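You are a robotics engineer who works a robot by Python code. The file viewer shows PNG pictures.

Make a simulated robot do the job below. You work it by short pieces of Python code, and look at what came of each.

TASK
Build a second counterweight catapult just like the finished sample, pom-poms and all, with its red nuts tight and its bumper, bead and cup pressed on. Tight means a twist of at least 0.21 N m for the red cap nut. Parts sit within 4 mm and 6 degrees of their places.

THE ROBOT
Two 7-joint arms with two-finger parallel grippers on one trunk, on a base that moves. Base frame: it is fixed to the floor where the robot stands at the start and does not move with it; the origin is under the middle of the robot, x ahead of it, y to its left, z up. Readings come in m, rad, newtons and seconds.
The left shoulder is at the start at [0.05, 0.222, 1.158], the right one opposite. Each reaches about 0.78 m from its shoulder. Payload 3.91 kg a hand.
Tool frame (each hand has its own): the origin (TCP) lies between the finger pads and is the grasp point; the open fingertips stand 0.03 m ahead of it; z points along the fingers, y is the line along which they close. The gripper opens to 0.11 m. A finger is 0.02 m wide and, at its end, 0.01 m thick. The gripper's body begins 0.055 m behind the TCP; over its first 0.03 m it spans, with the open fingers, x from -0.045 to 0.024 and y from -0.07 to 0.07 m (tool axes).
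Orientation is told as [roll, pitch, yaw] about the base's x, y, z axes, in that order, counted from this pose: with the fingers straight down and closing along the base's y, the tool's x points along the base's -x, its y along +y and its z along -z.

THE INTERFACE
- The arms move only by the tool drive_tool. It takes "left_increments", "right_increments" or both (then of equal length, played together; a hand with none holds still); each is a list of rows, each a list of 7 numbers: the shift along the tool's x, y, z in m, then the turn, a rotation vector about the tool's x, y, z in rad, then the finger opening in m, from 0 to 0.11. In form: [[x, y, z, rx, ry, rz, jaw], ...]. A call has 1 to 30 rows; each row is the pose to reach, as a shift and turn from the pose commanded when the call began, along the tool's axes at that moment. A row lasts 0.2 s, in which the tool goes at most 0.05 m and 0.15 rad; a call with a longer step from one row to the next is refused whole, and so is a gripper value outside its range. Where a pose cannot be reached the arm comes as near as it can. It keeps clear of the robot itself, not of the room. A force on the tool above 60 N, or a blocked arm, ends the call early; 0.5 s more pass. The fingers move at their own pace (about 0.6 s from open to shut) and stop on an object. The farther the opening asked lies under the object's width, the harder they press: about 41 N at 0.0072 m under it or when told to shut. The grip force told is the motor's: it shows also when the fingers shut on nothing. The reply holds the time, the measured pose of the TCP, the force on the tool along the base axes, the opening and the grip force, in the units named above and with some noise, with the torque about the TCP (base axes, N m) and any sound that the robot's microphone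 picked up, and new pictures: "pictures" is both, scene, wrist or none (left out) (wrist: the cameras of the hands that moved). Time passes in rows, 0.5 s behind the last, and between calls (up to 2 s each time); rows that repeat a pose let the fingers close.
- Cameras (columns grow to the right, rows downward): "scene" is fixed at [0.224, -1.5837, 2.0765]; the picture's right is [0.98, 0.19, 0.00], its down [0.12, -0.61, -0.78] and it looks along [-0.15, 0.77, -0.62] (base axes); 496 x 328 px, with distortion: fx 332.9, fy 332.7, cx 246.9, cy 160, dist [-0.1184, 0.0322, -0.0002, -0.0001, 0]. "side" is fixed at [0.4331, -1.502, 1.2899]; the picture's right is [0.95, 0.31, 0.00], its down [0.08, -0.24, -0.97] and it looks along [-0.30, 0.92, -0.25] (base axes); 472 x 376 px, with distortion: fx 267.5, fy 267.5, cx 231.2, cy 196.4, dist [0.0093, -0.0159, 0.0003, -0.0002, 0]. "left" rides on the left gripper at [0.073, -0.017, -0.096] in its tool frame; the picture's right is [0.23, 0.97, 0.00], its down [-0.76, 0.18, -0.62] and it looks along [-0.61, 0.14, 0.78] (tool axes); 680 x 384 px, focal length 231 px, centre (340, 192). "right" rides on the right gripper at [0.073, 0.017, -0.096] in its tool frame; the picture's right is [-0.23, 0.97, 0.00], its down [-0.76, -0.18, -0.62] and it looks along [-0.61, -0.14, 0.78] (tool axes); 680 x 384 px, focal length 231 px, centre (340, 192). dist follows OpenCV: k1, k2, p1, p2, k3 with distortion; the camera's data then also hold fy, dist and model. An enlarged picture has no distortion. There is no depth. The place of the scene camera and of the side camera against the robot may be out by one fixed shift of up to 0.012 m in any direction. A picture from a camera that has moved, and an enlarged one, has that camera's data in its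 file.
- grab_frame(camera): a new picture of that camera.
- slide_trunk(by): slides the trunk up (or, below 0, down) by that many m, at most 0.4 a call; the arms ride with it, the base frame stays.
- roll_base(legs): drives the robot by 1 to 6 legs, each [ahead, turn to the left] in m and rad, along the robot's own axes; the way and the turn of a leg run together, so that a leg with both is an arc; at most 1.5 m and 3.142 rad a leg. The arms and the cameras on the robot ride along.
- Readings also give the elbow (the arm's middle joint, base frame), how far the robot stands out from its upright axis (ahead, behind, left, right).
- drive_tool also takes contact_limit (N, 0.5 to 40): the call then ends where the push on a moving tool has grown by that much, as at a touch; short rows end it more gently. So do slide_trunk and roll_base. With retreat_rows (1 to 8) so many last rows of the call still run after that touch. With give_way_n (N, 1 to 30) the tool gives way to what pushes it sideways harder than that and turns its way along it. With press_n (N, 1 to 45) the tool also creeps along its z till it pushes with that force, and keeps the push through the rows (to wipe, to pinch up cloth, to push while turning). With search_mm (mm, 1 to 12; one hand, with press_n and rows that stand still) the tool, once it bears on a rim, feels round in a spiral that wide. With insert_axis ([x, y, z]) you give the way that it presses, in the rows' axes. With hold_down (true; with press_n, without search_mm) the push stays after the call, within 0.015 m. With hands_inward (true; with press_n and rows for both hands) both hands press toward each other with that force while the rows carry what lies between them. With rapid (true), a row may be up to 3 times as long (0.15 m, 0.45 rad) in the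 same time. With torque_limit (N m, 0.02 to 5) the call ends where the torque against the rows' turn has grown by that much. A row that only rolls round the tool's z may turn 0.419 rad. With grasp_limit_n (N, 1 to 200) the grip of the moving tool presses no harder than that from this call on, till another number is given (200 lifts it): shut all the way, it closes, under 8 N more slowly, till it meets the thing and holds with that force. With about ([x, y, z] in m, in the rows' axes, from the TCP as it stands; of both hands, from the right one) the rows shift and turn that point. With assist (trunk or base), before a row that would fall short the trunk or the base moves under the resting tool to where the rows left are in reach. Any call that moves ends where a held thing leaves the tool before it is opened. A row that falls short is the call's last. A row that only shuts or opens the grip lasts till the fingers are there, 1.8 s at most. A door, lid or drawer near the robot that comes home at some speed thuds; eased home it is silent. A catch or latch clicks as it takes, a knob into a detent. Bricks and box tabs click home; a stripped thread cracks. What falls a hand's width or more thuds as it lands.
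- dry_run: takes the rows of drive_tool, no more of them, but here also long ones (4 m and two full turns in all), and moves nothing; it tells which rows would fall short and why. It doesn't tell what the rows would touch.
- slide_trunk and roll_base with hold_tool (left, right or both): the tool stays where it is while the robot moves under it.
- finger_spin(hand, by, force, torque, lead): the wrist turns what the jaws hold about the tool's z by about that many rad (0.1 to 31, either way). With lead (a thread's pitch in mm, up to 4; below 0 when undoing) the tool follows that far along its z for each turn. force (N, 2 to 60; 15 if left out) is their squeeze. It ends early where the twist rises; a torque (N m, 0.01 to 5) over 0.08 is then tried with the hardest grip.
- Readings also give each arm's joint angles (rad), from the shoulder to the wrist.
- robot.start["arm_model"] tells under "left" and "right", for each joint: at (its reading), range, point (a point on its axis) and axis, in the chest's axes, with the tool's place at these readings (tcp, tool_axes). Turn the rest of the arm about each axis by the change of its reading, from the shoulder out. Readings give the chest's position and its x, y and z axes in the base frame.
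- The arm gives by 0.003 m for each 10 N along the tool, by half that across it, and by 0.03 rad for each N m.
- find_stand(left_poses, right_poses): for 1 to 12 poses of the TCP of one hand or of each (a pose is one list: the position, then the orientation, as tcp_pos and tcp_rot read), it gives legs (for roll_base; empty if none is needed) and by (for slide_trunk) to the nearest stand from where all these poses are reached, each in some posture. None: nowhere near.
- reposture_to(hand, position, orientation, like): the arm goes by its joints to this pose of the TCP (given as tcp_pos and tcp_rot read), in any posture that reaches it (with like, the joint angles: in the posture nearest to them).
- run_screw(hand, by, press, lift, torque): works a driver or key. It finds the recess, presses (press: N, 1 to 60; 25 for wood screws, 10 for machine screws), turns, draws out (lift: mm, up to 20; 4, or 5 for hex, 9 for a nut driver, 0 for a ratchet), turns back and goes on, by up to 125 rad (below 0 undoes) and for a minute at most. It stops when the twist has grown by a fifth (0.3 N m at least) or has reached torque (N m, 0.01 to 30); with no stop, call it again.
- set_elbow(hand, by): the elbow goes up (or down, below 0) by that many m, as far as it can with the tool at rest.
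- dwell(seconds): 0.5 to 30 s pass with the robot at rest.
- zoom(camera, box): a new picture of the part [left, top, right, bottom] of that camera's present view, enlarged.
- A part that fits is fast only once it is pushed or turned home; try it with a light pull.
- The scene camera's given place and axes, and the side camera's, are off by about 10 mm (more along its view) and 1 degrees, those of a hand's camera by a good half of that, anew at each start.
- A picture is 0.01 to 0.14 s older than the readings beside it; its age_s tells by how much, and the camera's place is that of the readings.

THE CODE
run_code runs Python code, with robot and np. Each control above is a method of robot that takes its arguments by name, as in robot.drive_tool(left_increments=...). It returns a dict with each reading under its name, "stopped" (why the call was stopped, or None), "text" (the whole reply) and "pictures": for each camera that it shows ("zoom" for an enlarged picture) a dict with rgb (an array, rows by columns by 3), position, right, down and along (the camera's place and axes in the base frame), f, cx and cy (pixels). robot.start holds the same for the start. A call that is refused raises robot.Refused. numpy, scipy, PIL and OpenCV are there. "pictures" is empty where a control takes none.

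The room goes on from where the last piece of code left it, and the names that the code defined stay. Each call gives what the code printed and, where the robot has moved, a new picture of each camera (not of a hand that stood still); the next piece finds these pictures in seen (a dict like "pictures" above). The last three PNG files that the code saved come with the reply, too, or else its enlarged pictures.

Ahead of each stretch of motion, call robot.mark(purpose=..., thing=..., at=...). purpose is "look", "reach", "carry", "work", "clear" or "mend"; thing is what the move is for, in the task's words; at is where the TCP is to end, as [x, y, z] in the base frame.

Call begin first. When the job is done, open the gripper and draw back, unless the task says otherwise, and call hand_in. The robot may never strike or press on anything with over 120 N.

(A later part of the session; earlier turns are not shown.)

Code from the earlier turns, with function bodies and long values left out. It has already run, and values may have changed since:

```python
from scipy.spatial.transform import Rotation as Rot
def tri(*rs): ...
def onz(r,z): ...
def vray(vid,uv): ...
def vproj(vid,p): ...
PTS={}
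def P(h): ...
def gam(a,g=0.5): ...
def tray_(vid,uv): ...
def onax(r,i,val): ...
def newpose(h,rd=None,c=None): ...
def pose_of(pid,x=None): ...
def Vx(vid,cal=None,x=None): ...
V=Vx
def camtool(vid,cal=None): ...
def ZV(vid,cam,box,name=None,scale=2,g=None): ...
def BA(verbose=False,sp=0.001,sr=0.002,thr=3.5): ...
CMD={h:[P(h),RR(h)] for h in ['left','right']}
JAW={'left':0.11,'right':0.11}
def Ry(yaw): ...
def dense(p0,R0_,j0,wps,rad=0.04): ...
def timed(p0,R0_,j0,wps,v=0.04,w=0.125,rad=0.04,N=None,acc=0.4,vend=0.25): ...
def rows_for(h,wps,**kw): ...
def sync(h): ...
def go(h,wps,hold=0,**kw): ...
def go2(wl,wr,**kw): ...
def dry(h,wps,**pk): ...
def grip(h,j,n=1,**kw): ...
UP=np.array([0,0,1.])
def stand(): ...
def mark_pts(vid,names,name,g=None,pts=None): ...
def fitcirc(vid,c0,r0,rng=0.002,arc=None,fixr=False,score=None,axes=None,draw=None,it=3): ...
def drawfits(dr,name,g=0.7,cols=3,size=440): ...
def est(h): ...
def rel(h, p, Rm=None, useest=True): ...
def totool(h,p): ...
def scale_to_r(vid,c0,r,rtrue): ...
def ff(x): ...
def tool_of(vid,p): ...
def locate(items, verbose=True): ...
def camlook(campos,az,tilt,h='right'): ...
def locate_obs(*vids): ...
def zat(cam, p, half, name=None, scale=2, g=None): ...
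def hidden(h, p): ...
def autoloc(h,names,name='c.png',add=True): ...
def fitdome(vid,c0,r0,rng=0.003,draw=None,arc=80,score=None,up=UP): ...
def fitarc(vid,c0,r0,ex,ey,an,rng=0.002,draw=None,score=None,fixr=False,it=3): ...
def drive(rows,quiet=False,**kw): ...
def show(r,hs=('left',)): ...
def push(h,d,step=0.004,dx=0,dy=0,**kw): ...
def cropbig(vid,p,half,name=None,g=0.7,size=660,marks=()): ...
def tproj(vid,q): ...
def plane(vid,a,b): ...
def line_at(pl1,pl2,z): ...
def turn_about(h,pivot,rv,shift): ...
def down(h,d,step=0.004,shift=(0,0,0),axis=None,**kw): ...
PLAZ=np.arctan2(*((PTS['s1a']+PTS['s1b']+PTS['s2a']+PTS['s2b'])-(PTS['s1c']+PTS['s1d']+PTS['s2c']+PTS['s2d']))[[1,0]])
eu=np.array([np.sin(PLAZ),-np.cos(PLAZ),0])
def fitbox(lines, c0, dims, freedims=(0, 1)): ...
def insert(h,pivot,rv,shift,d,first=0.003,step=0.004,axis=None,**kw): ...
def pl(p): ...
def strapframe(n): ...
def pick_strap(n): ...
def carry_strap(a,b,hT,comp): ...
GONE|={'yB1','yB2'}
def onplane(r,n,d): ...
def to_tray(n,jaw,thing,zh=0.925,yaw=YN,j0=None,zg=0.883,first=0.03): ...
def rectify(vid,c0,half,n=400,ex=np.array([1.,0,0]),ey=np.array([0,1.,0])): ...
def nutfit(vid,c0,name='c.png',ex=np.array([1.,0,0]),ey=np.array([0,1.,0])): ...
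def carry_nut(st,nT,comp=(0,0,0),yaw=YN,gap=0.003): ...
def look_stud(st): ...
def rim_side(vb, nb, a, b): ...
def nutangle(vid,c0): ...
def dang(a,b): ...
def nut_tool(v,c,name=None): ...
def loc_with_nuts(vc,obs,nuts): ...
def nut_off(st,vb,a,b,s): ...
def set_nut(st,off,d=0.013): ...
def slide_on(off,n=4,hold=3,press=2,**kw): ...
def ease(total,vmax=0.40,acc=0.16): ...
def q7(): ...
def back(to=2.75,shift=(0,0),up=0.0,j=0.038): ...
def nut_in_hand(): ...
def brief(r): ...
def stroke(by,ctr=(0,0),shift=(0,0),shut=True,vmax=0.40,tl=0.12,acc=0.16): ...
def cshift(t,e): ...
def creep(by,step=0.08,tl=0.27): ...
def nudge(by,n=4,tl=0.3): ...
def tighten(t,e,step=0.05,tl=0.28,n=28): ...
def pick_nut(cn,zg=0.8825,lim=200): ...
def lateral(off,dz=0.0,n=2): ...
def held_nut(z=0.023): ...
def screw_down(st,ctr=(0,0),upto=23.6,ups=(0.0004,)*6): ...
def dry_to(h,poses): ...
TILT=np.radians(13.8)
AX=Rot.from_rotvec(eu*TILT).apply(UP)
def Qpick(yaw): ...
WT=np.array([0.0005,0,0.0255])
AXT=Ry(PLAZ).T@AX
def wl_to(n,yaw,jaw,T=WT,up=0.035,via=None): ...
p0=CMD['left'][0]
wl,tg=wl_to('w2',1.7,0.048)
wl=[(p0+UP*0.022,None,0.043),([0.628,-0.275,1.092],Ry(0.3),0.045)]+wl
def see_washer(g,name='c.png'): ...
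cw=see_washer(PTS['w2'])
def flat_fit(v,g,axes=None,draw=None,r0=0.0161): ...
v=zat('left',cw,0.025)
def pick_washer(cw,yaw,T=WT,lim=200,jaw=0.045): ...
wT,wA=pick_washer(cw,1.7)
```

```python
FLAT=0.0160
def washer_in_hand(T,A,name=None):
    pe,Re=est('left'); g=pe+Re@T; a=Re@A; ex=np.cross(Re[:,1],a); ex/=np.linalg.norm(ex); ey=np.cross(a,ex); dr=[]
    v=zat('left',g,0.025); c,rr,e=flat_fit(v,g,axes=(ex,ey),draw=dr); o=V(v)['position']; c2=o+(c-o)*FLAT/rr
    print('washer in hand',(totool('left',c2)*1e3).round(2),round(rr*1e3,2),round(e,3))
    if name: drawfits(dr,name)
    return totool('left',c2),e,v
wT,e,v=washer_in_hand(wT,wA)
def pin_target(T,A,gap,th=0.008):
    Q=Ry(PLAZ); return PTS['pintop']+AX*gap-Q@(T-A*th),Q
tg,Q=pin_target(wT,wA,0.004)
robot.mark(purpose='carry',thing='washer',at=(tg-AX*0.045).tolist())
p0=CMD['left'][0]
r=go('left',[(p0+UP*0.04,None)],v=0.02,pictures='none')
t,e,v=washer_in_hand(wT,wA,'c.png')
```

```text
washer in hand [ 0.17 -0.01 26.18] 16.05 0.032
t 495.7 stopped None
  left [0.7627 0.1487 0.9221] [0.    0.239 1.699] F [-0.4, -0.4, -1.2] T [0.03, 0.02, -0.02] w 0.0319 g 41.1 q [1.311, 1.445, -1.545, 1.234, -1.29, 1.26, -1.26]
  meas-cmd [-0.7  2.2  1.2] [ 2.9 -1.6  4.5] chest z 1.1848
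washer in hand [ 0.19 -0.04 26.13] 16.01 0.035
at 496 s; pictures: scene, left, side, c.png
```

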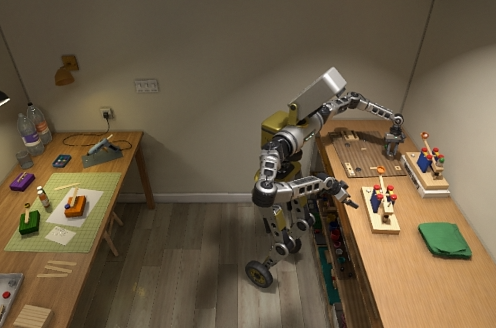

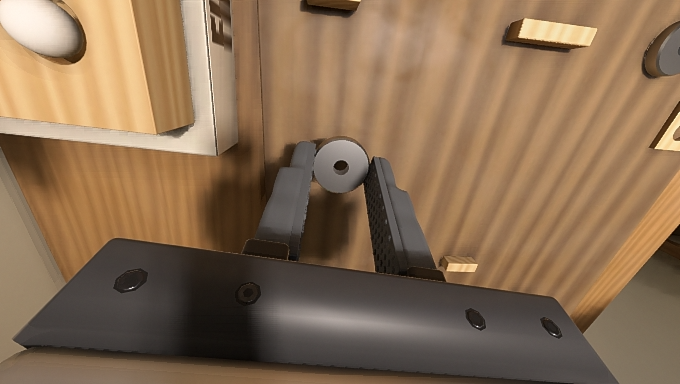

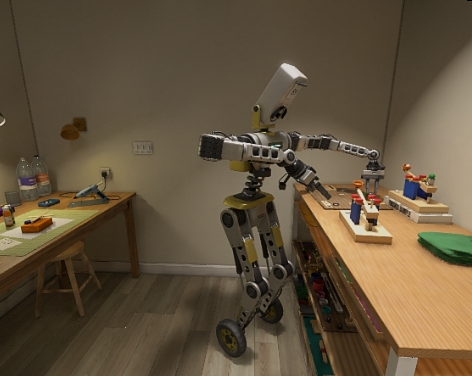

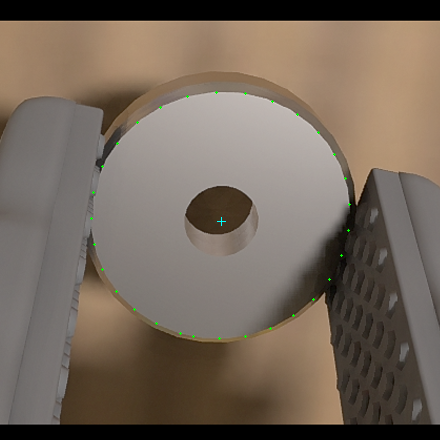

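```python
def carry_pin(tg,Q,thing,lift=0.04,bias=None):
    p0=CMD['left'][0]; tg=tg-(np.zeros(3) if bias is None else np.array(bias))
    wl=([(p0+UP*lift,None)] if lift else [])+[([0.5*(p0[0]+0.70)+0.01,min(-0.09,p0[1]-0.06),1.09],Q),([tg[0]+0.003,tg[1]+0.025,1.085],None),(tg+AX*0.015,None),(tg,None)]
    rows=rows_for('left',wl,rad=0.03,v=0.045,vend=0.1); d=robot.dry_run(left_increments=rows)['text']; assert 'every row' in d,d
    robot.mark(purpose='carry',thing=thing,at=(tg-AX*0.03).tolist())
    return go('left',wl,rad=0.03,v=0.045,hold=1,vend=0.1,pictures='none')
r=carry_pin(tg,Q,'washer')
def look_pin():
    va=zat('left',PTS['pintop'],0.018,'a.png',scale=1.5,g=0.8); vb=zat('right',PTS['pintop'],0.02,'b.png',scale=1.5,g=0.8)
    print('pin pred',vproj(va,PTS['pintop']).round(),vproj(vb,PTS['pintop']).round()); return va,vb
va,vb=look_pin(); wT,e,v=washer_in_hand(wT,wA)
pe,Re=est('left'); print('hole top',vproj(va,pe+Re@wT).round(),vproj(vb,pe+Re@wT).round(),'bottom',vproj(va,pe+Re@(wT-wA*0.008)).round())
```

```text
t 499.7 stopped None
  left [ 0.6705 -0.4065  1.0421] [-0.003 -0.003  1.708] F [0.9, -0.7, 0.0] T [-0.01, 0.0, 0.01] w 0.0319 g 41.4 q [1.641, 0.012, -1.515, 0.782, -1.566, 1.663, -0.197]
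  meas-cmd [0.1 1.  1.1] [ 3.4 -2.6  0.9] chest z 1.1839
pin pred [509. 290.] [508. 284.]
washer in hand [ 0.82  0.17 24.94] 16.17 0.092
hole top [516. 368.] [505. 376.] bottom [508. 329.]
at 500 s; pictures: scene, left, side, a.png, b.png
```

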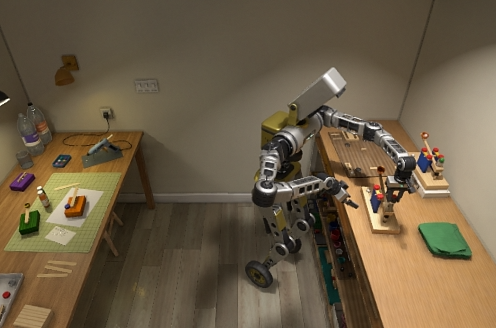

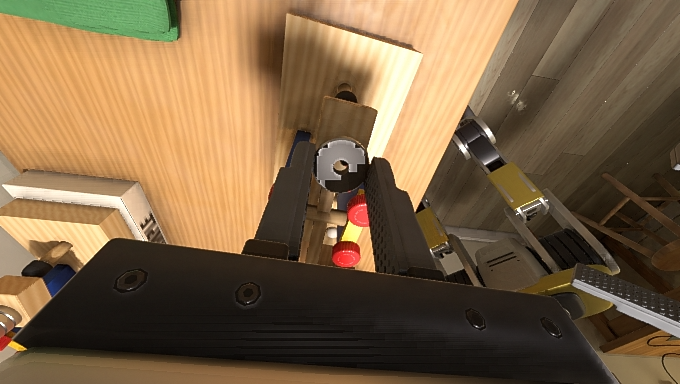

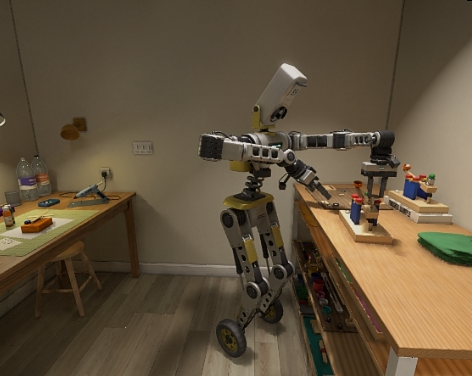

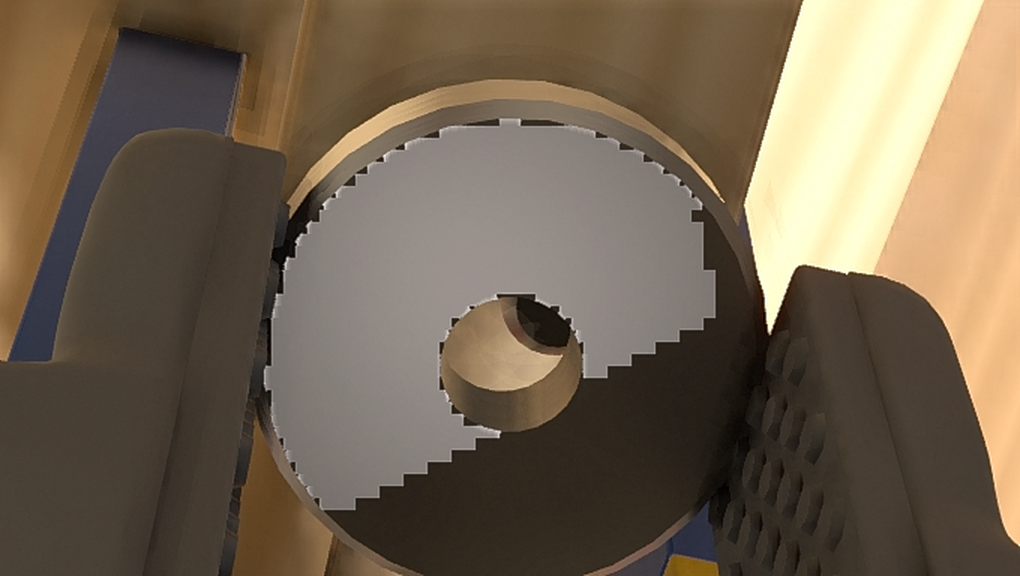

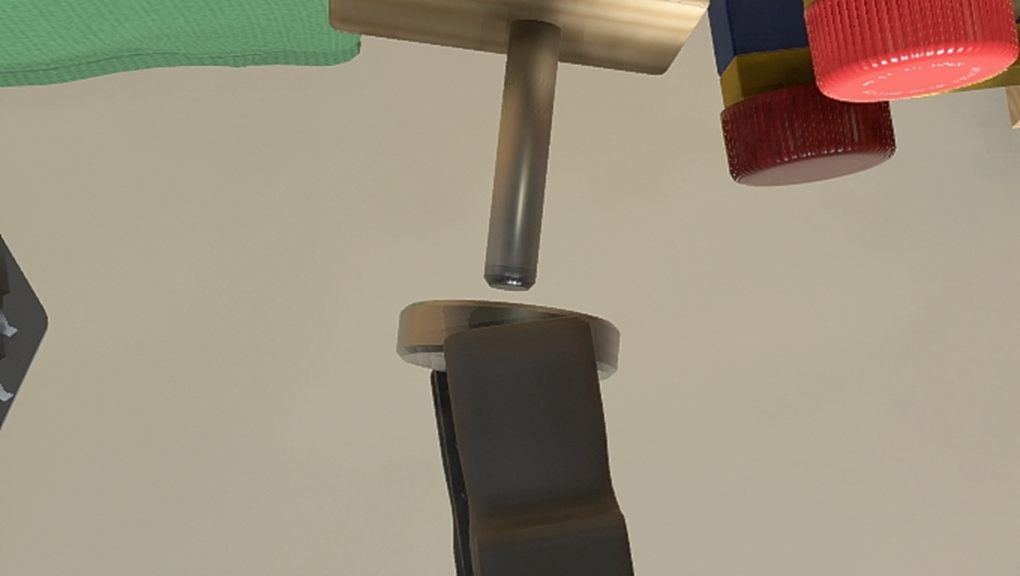

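```python
wT=np.array([0.00019,-0.00004,0.02613])
def pin_off(va,vb,pa,pb,wmid=None,T=None,A=None,th=0.008):
    T=wT if T is None else T; A=wA if A is None else A
    pe,Re=est('left'); wb=pe+Re@(T-A*th)
    pn,e=tri(vray(va,pa),vray(vb,pb)); print('pin',pn.round(4),e)
    # the pin as the left camera sees it, at the height that the right one gives
    o,d=vray(va,pa); pnL=o+d*((pn-o)@d)
    off=wb-pnL; gap=off@AX; lat=off-AX*gap; print('left: gap',round(gap*1e3,2),'eu',round(lat@eu*1e3,2),'ea',round(lat@np.cross(AX,eu)*1e3,2))
    if wmid is not None:
        wm=pe+Re@(T-A*th/2); o,d=vray(vb,wmid); q=o+d*((wm-o)@d); o2,d2=vray(vb,pb); pR=o2+d2*((pn-o2)@d2)
        n=np.cross(d,AX); n/=np.linalg.norm(n); print('right: n',n.round(2),'off',round((q-pR)@n*1e3,2),'left says',round(lat@n*1e3,2),'gap',round(((q-pR)@AX-th/2)*1e3,2))
        lat=lat+n*0.6*((q-pR)@n-lat@n)
    print('lat',(lat*1e3).round(2)); return lat,gap
lat,gap=pin_off(va,vb,(558,297),(509,284),(509,341))
cropbig(va,PTS['pintop']+AX*0.006,0.008,'a.png',g=0.6,size=640);
```

```text
pin [ 0.6666 -0.4056  1.0036] [0.0001, 0.0001]
left: gap 4.46 eu 3.85 ea 1.61
right: n [ 0.2  -0.95 -0.24] off -0.79 left says -1.34 gap 4.25
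lat [3.67 1.76 0.31]
at 500 s; pictures: a.png
```

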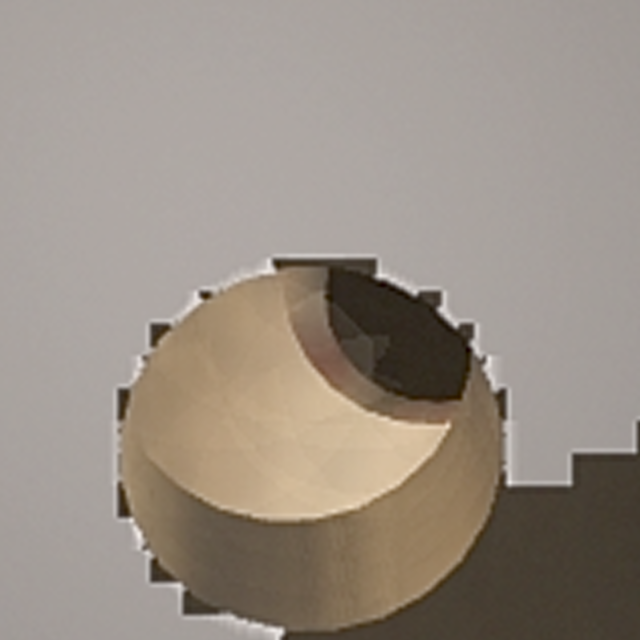

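```python
def shift_by(d,n=2,**kw):
    d=CMD['left'][1].T@np.array(d); return drive({'left':[[*map(float,d*(i+1)/n),0,0,0,JAW['left']] for i in range(n)]},pictures='none',**kw)
PTS['pintop']=np.array([0.6672,-0.4054,1.0035])
r=shift_by(-lat*0.9-AX*0.002)
va,vb=look_pin()
```

```text
t 500.4 stopped None
  left [ 0.6675 -0.4085  1.0401] [-0.003 -0.003  1.709] F [0.2, 0.0, -0.7] T [-0.01, 0.0, 0.02] w 0.0319 g 41.2 q [1.635, 0.016, -1.515, 0.805, -1.566, 1.66, -0.178]
  meas-cmd [0.5 0.1 1.3] [ 3.4 -2.6  1.9] chest z 1.1839
pin pred [512. 287.] [508. 293.]
at 500 s; pictures: scene, left, side, a.png, b.png
```

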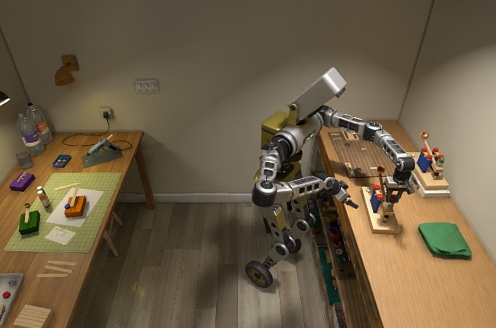

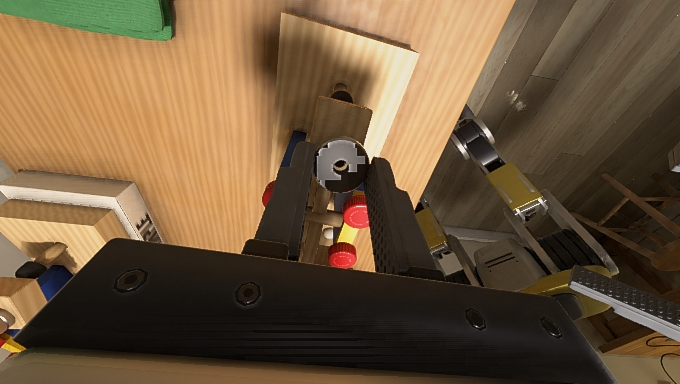

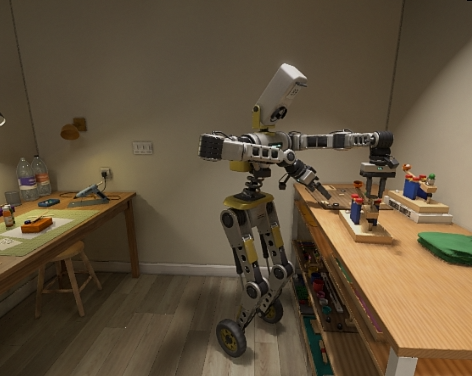

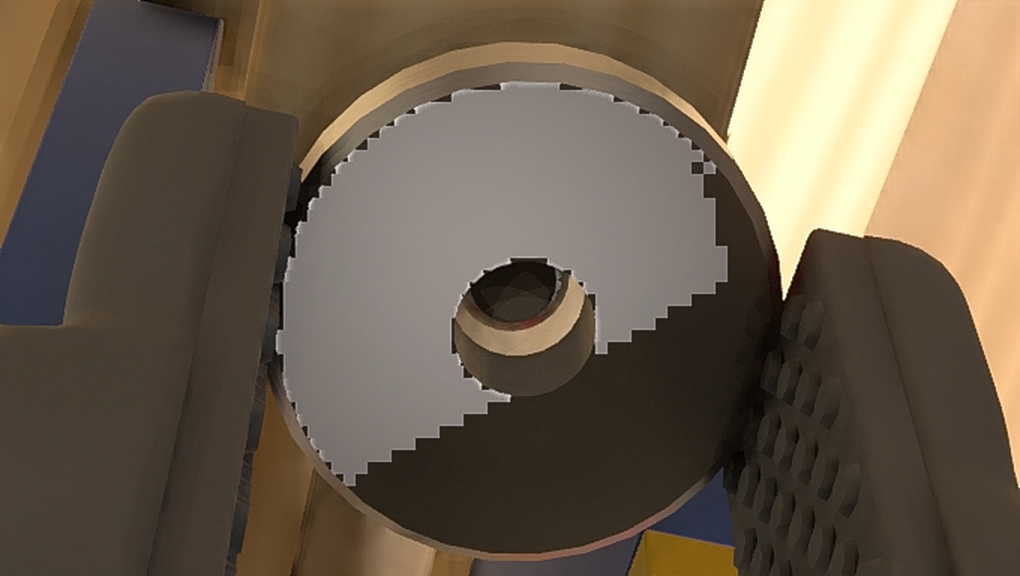

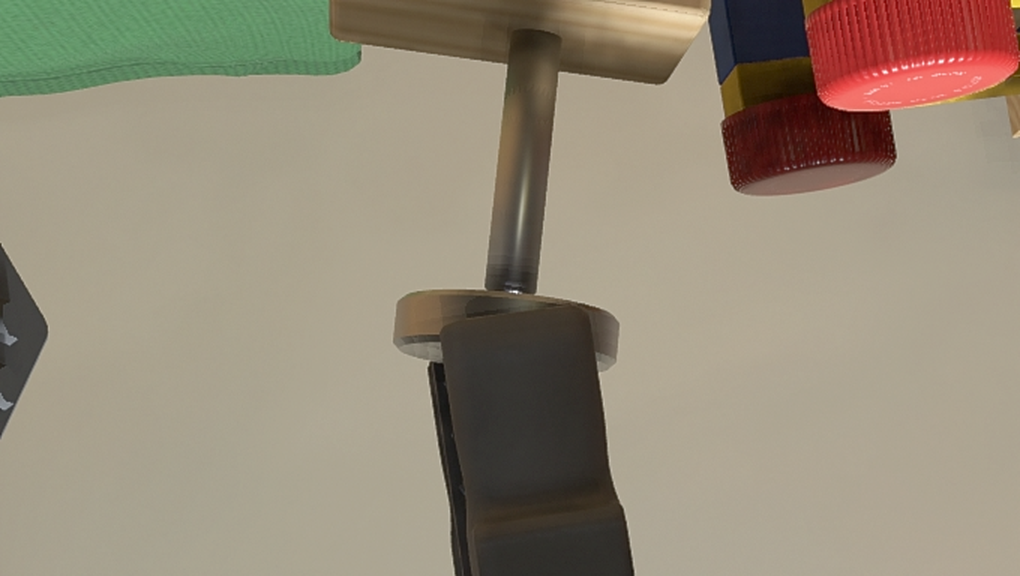

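```python
lat,gap=pin_off(va,vb,(514.5,281),(510,293),(506,332))
assert np.linalg.norm(lat)<0.0009
def slide_down(d,lat=np.zeros(3),cl=5):
    ds=[0.0015,0.003,0.005]+list(np.arange(0.009,d+0.0039,0.004)); Rt=CMD['left'][1]
    return drive({'left':[[*map(float,Rt.T@(-AX*s-lat*min(1,(i+1)/1.5))),0,0,0,JAW['left']] for i,s in enumerate(ds)]},contact_limit=cl,pictures='none')
z0=P('left').copy(); r=slide_down(0.047,lat*0.5); print('went',(z0-P('left'))@AX)
vb=zat('right',PTS['pintop']-AX*0.02,0.02,'b.png',scale=1.5,g=0.8)
```

```text
pin [ 0.6671 -0.4055  1.0034] [0.0003, 0.0003]
left: gap 3.09 eu 0.09 ea -0.24
right: n [ 0.2  -0.95 -0.24] off 0.06 left says 0.24 gap 2.07
lat [ 0.1  -0.11 -0.03]
t 503.8 stopped stopped in row 14 (left hand): the force on the tool changed by as much as was asked; the commanded pose now lies on the row's line, as far along as the tool got
  left [ 0.665  -0.3984  0.9978] [-0.003 -0.001  1.709] F [-0.3, -0.5, 0.6] T [-0.01, -0.03, 0.0] w 0.0316 g 41.3 q [1.564, 0.075, -1.543, 0.908, -1.595, 1.59, -0.138]
  meas-cmd [-0.5 -0.2  1.2] [ 1.4 -2.8  1.9] chest z 1.1838
went 0.04354685030754466
at 504 s; pictures: scene, left, side, b.png
```

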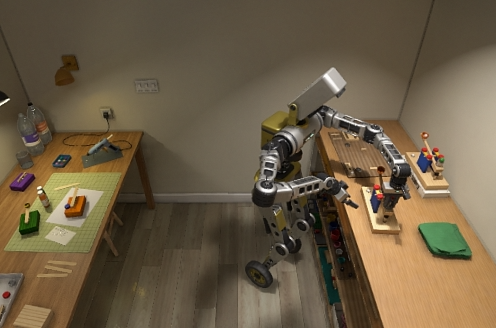

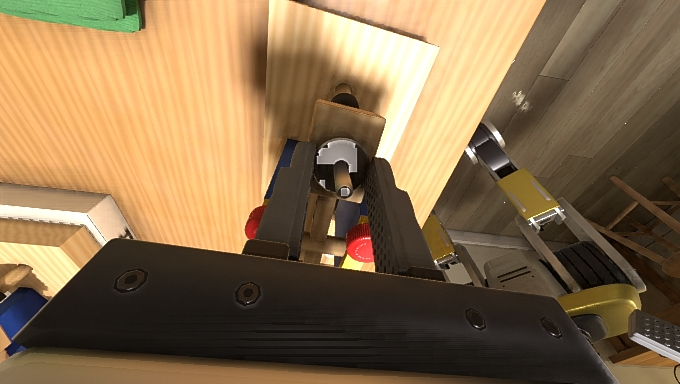

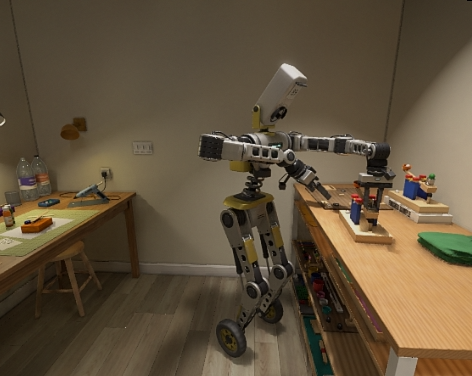

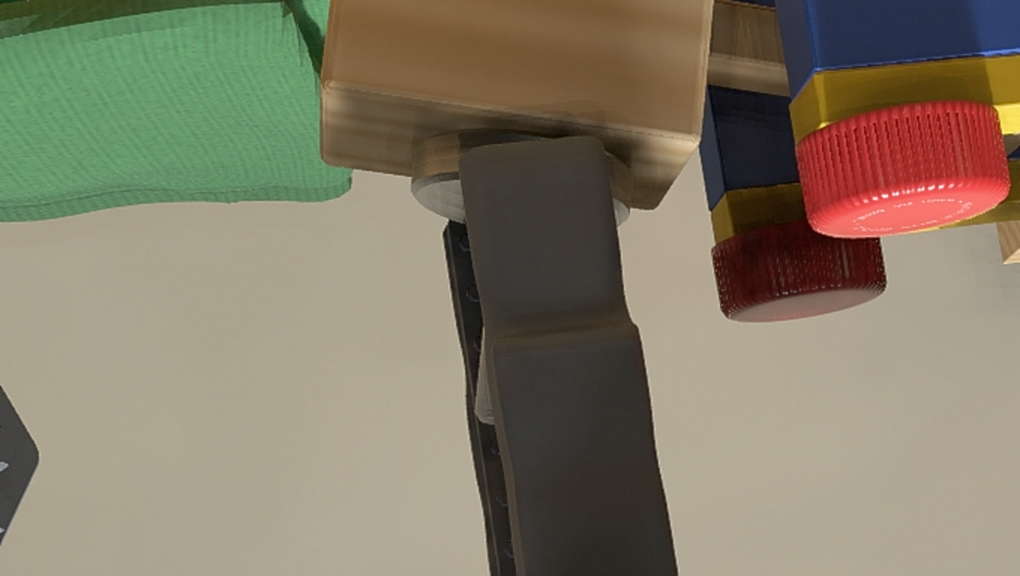

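```python
PTS['pintop']=np.array([0.6671,-0.4055,1.0034]); GONE|={'w2'}
def leave_pin_to(n,yaw,thing,jaw=0.048,jrel=0.044,T=WT,up=0.035,via=None,relthing='washer'):
    robot.mark(purpose='clear',thing=relthing,at=(P('left')+UP*0.06).tolist())
    r=grip('left',jrel,pictures='none',quiet=True)
    p0=CMD['left'][0]; wl,tg=wl_to(n,yaw,jaw,T,up,via)
    wl=[(np.array([p0[0],p0[1],max(1.05,p0[2]+0.025)]),None,jrel),([p0[0]+0.002,p0[1]+0.05,1.09],None,jrel)]+wl
    rows=rows_for('left',wl,rad=0.025,v=0.048,vend=0.15); d=robot.dry_run(left_increments=rows[:30])['text']; assert 'every row' in d and len(rows)<30,(d,len(rows))
    robot.mark(purpose='reach',thing=thing,at=tg.tolist())
    return go('left',wl,rad=0.025,v=0.048,vend=0.15,hold=1,pictures='none')
r=leave_pin_to('w4',1.85,'washer')
cw=see_washer(PTS['w4'])
```

```text
t 509.4 stopped None
  left [0.6252 0.3366 0.9199] [-0.003  0.239  1.849] F [-0.7, 0.3, -0.4] T [-0.01, 0.01, 0.02] w 0.0476 g 0.1 q [1.564, 1.95, -1.841, 1.279, -1.239, 1.295, -1.576]
  meas-cmd [-2.4  0.8  3.7] [ 2.6 -2.3 -0.3] chest z 1.1835
hole [ 0.98 -0.25  0.  ] 4.53 0.024 rim [ 1.46 -0.12 -0.8 ] 16.54 0.071 tool [-6.71 -2.82 63.54]
at 509 s; pictures: scene, left, side, c.png
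```

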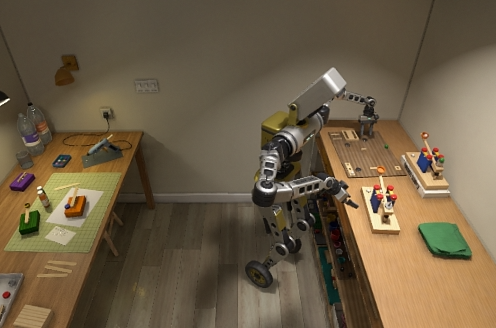

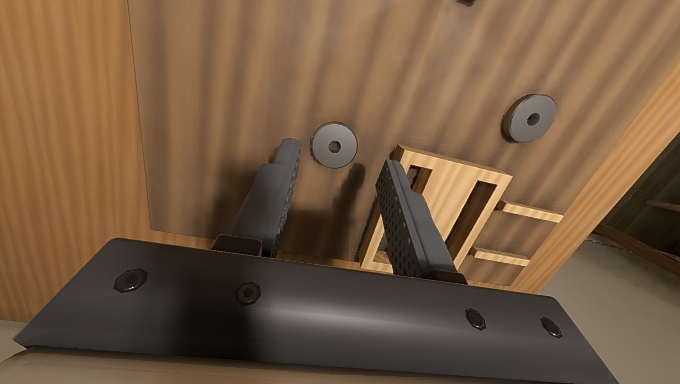

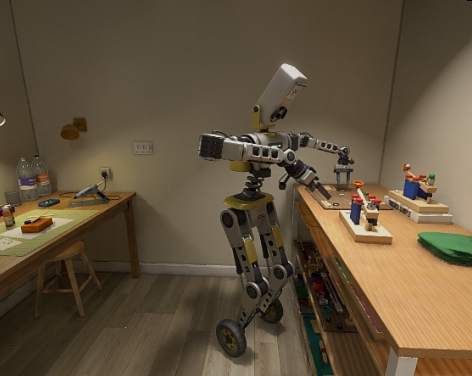

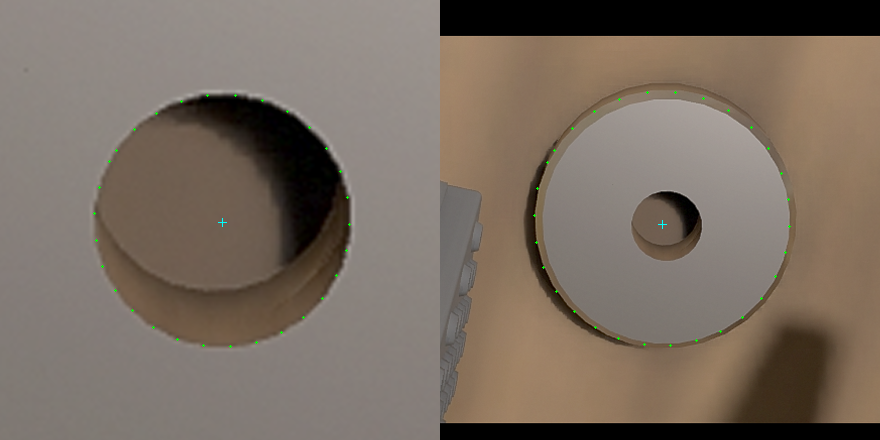

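```python
def depth_fix(cw):
    v=zat('left',cw,0.025); c,rr,e=flat_fit(v,cw); o=V(v)['position']; c2=o+(c-o)*FLAT/rr; print('depth fix',((c2-cw)*1e3).round(2),round(rr*1e3,2),round(e,3))
    return cw+0.7*(c2-cw) if e<0.06 and abs(c2[2]-cw[2])<0.003 else cw
WT=np.array([0.0005,0,0.0252])
wT,wA=pick_washer(depth_fix(cw),1.85,T=WT); wT,e,v=washer_in_hand(wT,wA)
assert e<0.08 and wT[2]<0.027
GONE|={'w4'}
tg,Q=pin_target(wT,wA,0.003)
r=carry_pin(tg,Q,'washer',lift=0.06,bias=(0.0003,0.0005,0.001))
va,vb=look_pin()
```

```text
depth fix [ 0.96 -0.47  3.25] 16.32 0.096
t 510.8 stopped None
  left [0.6277 0.3348 0.8814] [-0.003  0.239  1.849] F [0.0, 0.0, -0.3] T [0.0, -0.02, 0.0] w 0.0453 g 0.1 q [1.573, 1.888, -2.0, 1.223, -1.159, 1.166, -1.625]
  meas-cmd [-3.4  0.1  4.1] [ 5.2 -4.6 -0.6] chest z 1.1835
t 511.3 stopped None
  left [0.6279 0.335  0.8813] [0.003 0.244 1.852] F [0.0, 0.8, -0.3] T [0.01, 0.0, 0.02] w 0.0322 g 40.6 q [1.574, 1.881, -2.005, 1.21, -1.147, 1.175, -1.634]
  meas-cmd [-3.2  0.3  4. ] [-1.2 -0.4  1. ] chest z 1.1835
hole [-0.35  1.13  0.  ] 4.57 0.022 rim [-0.28  1.04 -0.8 ] 17.03 0.046 tool [-0.76  0.03 25.37]
flat [-0.0089  0.0034  0.    ] (np.float64(0.016063059801912843), 0.03952841762117103)
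washer in hand [-0.46 -0.03 24.88] 16.07 0.041
t 516.1 stopped None
  left [ 0.6659 -0.4088  1.0393] [0.    0.004 1.709] F [0.1, -0.1, -0.1] T [-0.01, -0.02, 0.0] w 0.0322 g 40.9 q [1.625, 0.017, -1.484, 0.813, -1.592, 1.669, -0.171]
  meas-cmd [-1.3  0.3  1.3] [-4.  -0.5  1.9] chest z 1.1836
pin pred [511. 290.] [508. 292.]
at 516 s; pictures: scene, left, side, c.png, a.png, b.png
```

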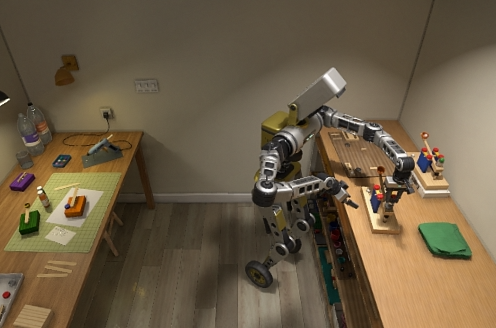

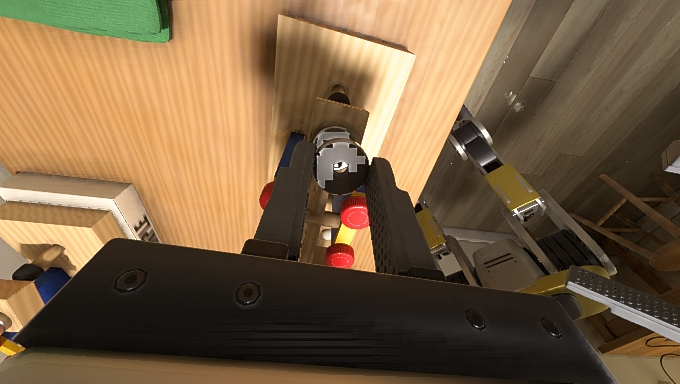

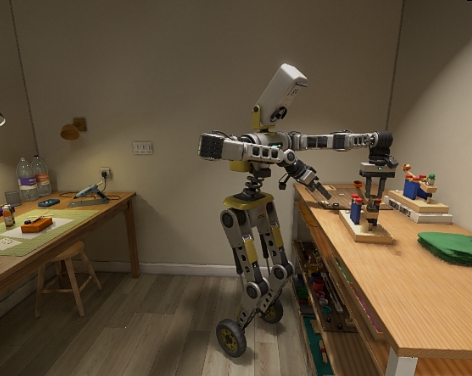

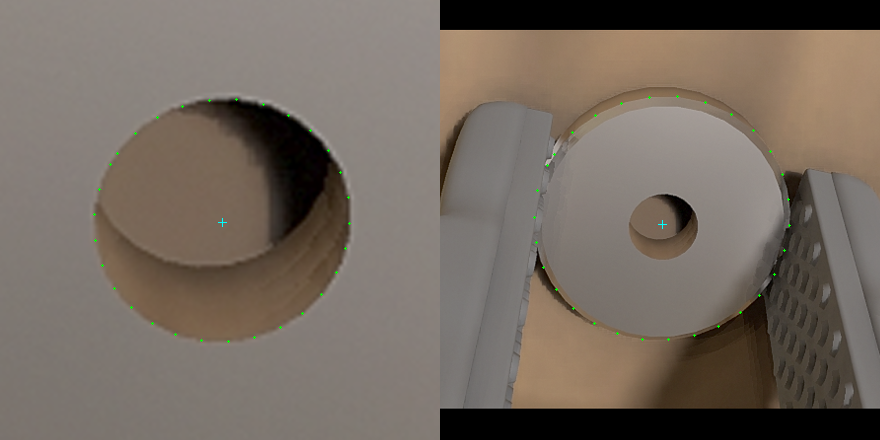

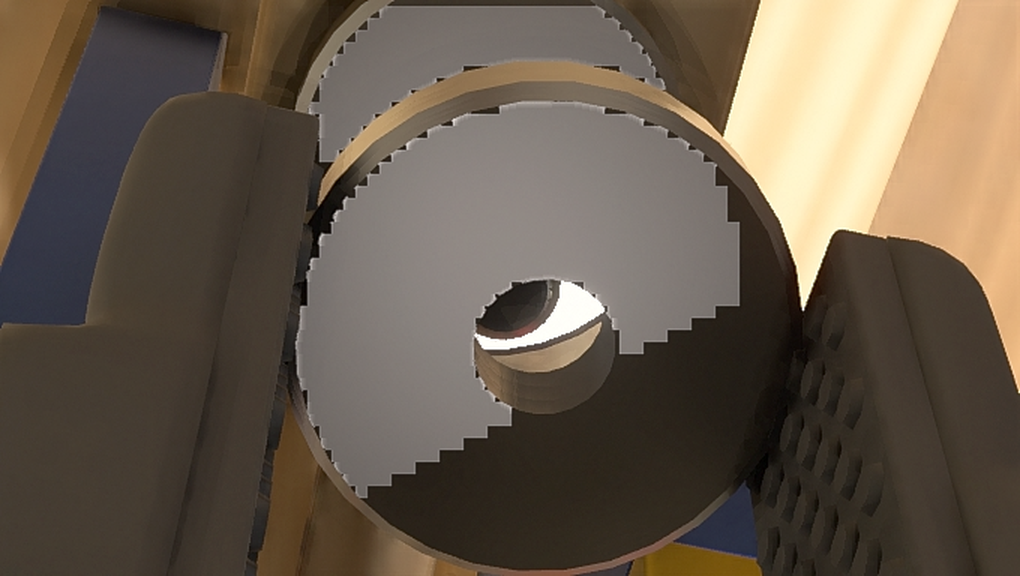

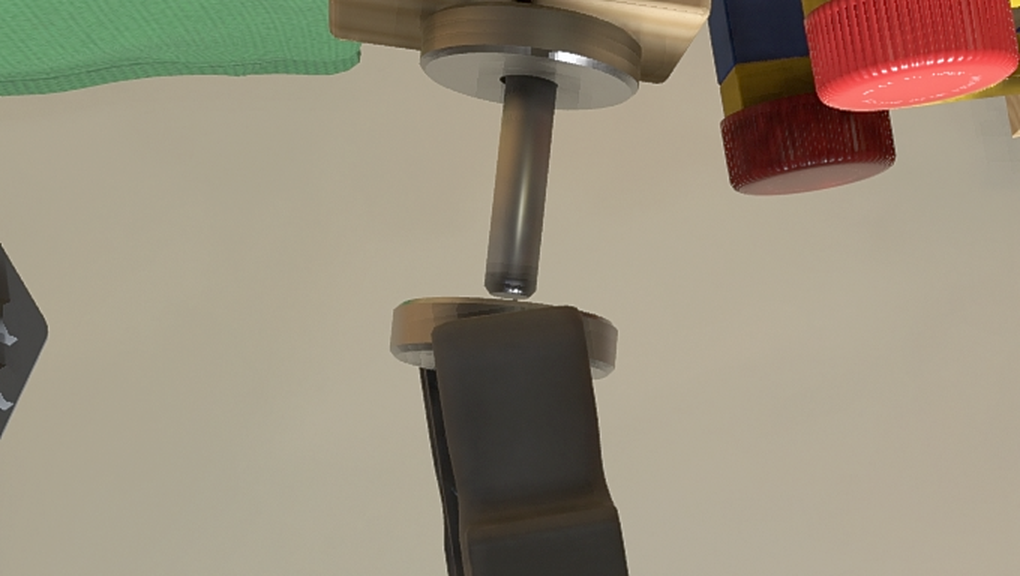

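```python
lat,gap=pin_off(va,vb,(504.5,290),(510,293),(504,338))
assert np.linalg.norm(lat)<0.0025
r=shift_by(-lat*0.9-AX*0.001)
va,vb=look_pin()
```

```text
pin [ 0.6675 -0.4052  1.0035] [0.0002, 0.0002]
left: gap 3.4 eu -2.04 ea -0.12
right: n [ 0.2  -0.95 -0.24] off 0.28 left says -0.02 gap 3.28
lat [-1.97 -0.56 -0.07]
t 516.7 stopped None
  left [ 0.6686 -0.4077  1.0399] [0.    0.002 1.711] F [0.2, 0.6, -1.5] T [0.0, 0.01, 0.01] w 0.0322 g 41.0 q [1.623, 0.014, -1.485, 0.794, -1.593, 1.667, -0.187]
  meas-cmd [-0.3  0.7  2.9] [-2.  -0.3  3.9] chest z 1.1836
pin pred [513. 284.] [508. 292.]
at 517 s; pictures: scene, left, side, a.png, b.png
```

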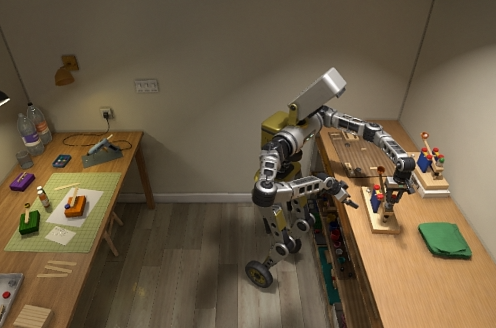

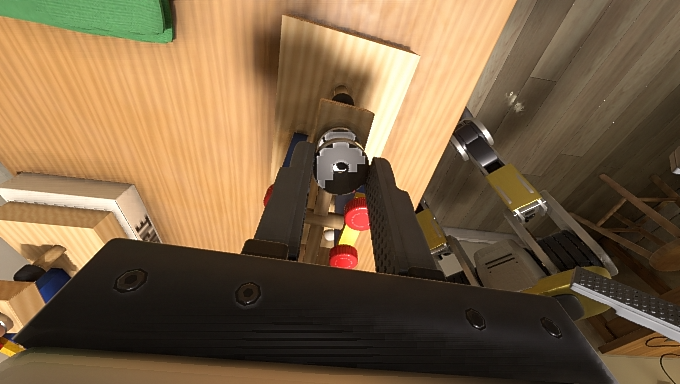

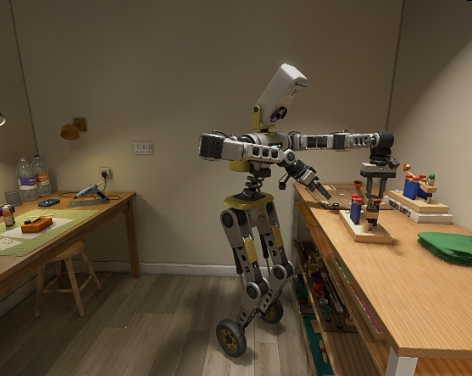

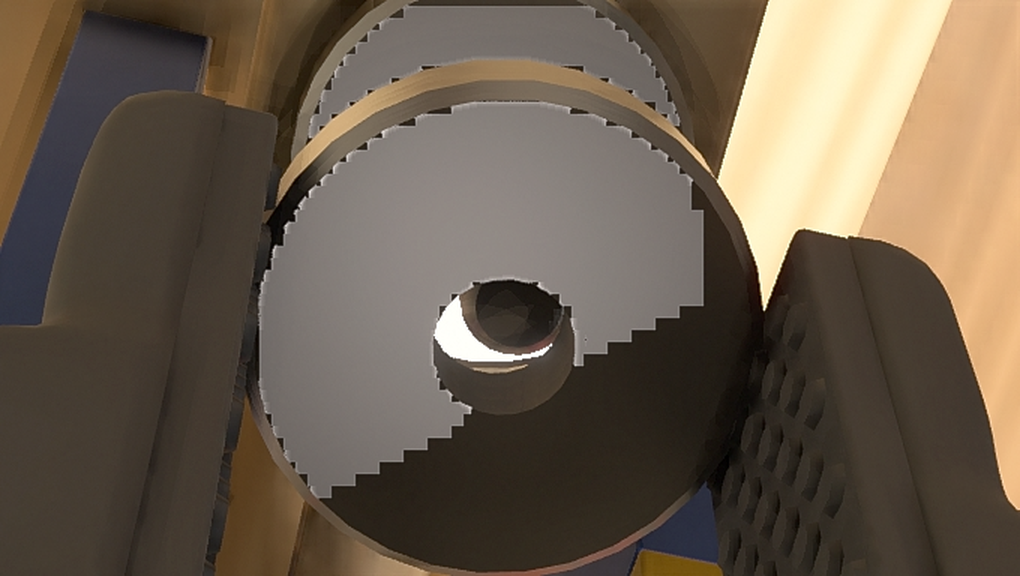

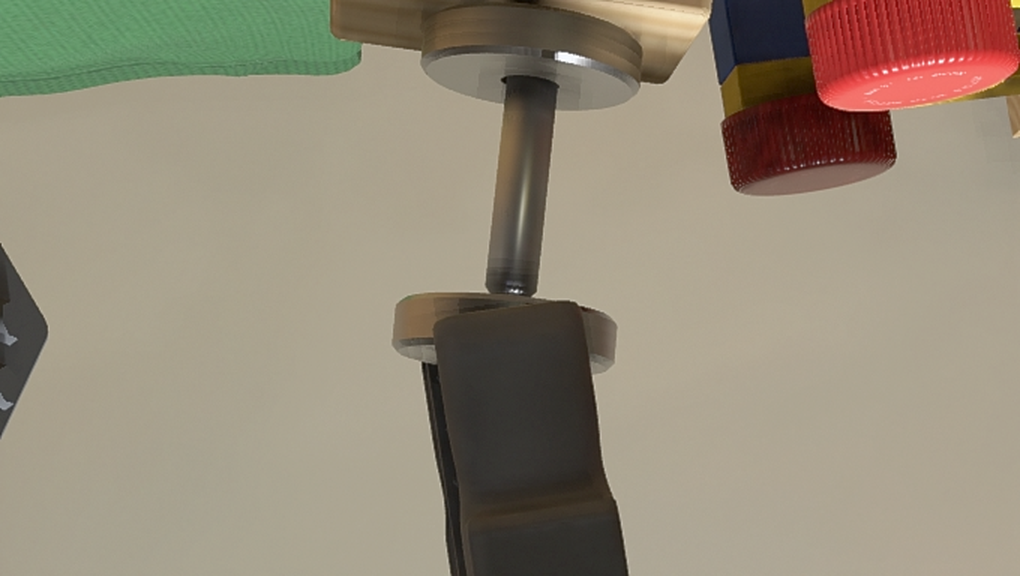

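```python
lat,gap=pin_off(va,vb,(519,305),(510,293),(504.5,334))
z0=P('left').copy(); r=slide_down(0.039,lat*0.5,cl=4); print('went',(z0-P('left'))@AX)
vb=zat('right',PTS['pintop']-AX*0.02,0.02,'b.png',scale=1.5,g=0.8); va=zat('left',PTS['pintop'],0.018,'a.png',scale=1.5,g=0.8)
```

```text
pin [ 0.6663 -0.405   1.0039] [0.0005, 0.0005]
left: gap 3.26 eu 1.92 ea -0.33
right: n [ 0.2  -0.95 -0.24] off 0.26 left says 0.46 gap 2.14
lat [ 1.92  0.06 -0.05]
t 519.8 stopped stopped in row 12 (left hand): the force on the tool changed by as much as was asked; the commanded pose now lies on the row's line, as far along as the tool got
  left [ 0.6683 -0.398   1.0031] [0.002 0.004 1.711] F [0.1, 0.5, 0.5] T [-0.02, 0.01, -0.02] w 0.0322 g 40.9 q [1.562, 0.068, -1.508, 0.885, -1.614, 1.611, -0.152]
  meas-cmd [1.6 1.4 3. ] [-4.2  1.4  3.9] chest z 1.1836
went 0.038039782814066156
at 520 s; pictures: scene, left, side, b.png, a.png
```

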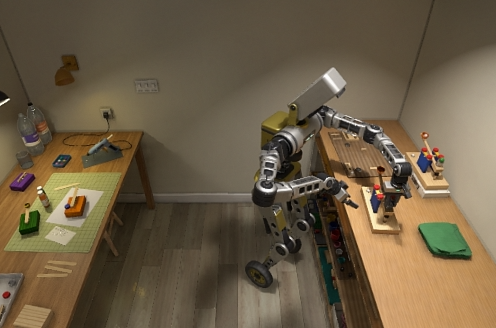

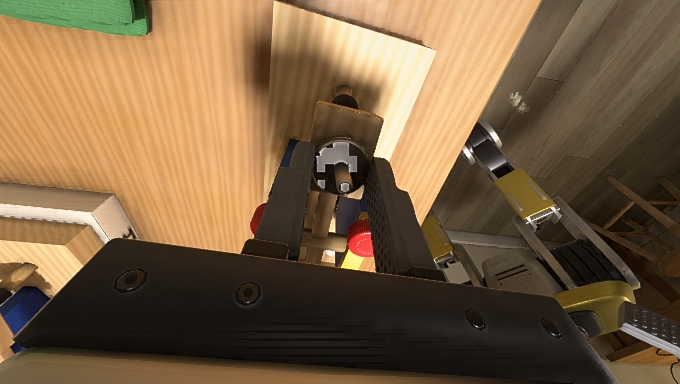

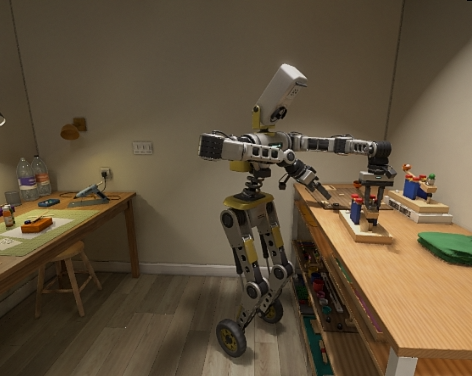

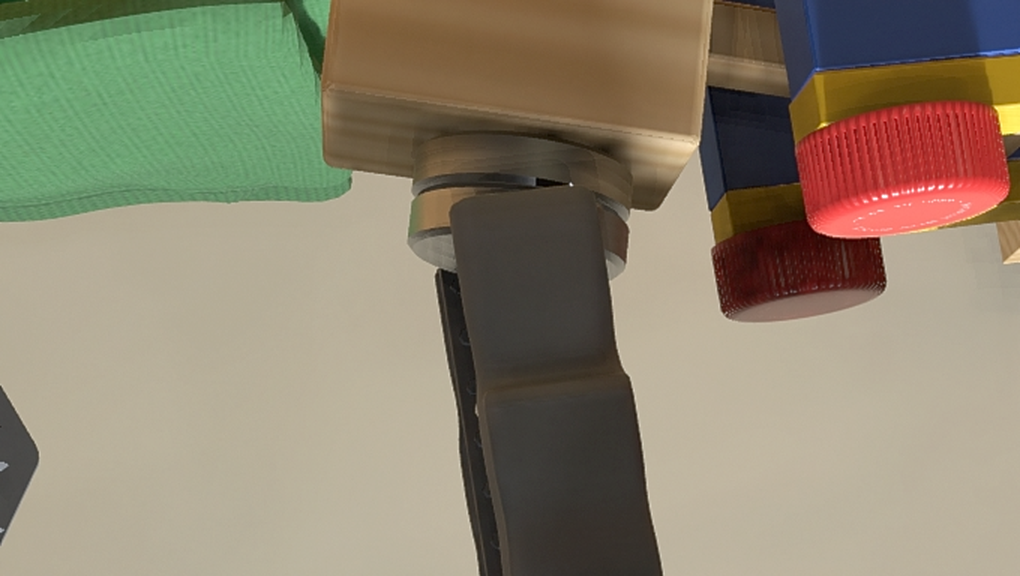

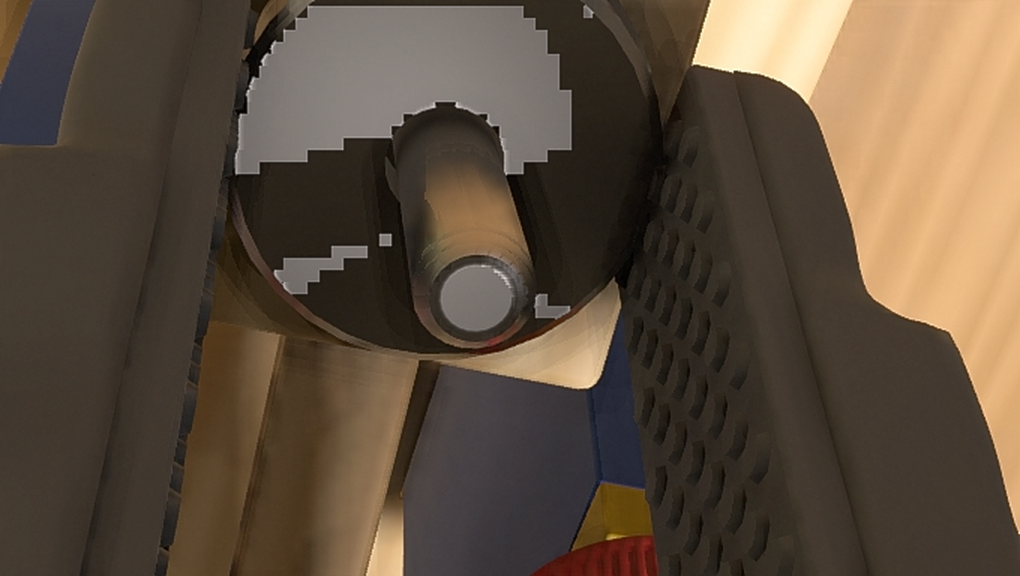

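```python
q=onz(vray(va,(477,298)),1.0035); print(q); PTS['pintop']=q
r=leave_pin_to('w3',1.85,'washer',via=[0.62,-0.08,1.092])
cw=see_washer(PTS['w3'])
```

```text
[ 0.6689 -0.4043  1.0035]
t 524.9 stopped None
  left [0.5068 0.2511 0.9227] [0.    0.242 1.85 ] F [0.0, 0.8, 0.0] T [0.01, -0.02, 0.01] w 0.0481 g 0.0 q [1.611, 2.393, -1.845, 1.969, -1.459, 1.283, -1.292]
  meas-cmd [-3.9  1.5  6.5] [-1.1 -0.3  0. ] chest z 1.1841
hole [-0.63  1.05  0.  ] 4.56 0.024 rim [-0.18  1.24 -0.8 ] 16.63 0.059 tool [-8.21 -3.04 66.06]
at 525 s; pictures: scene, left, side, c.png
```

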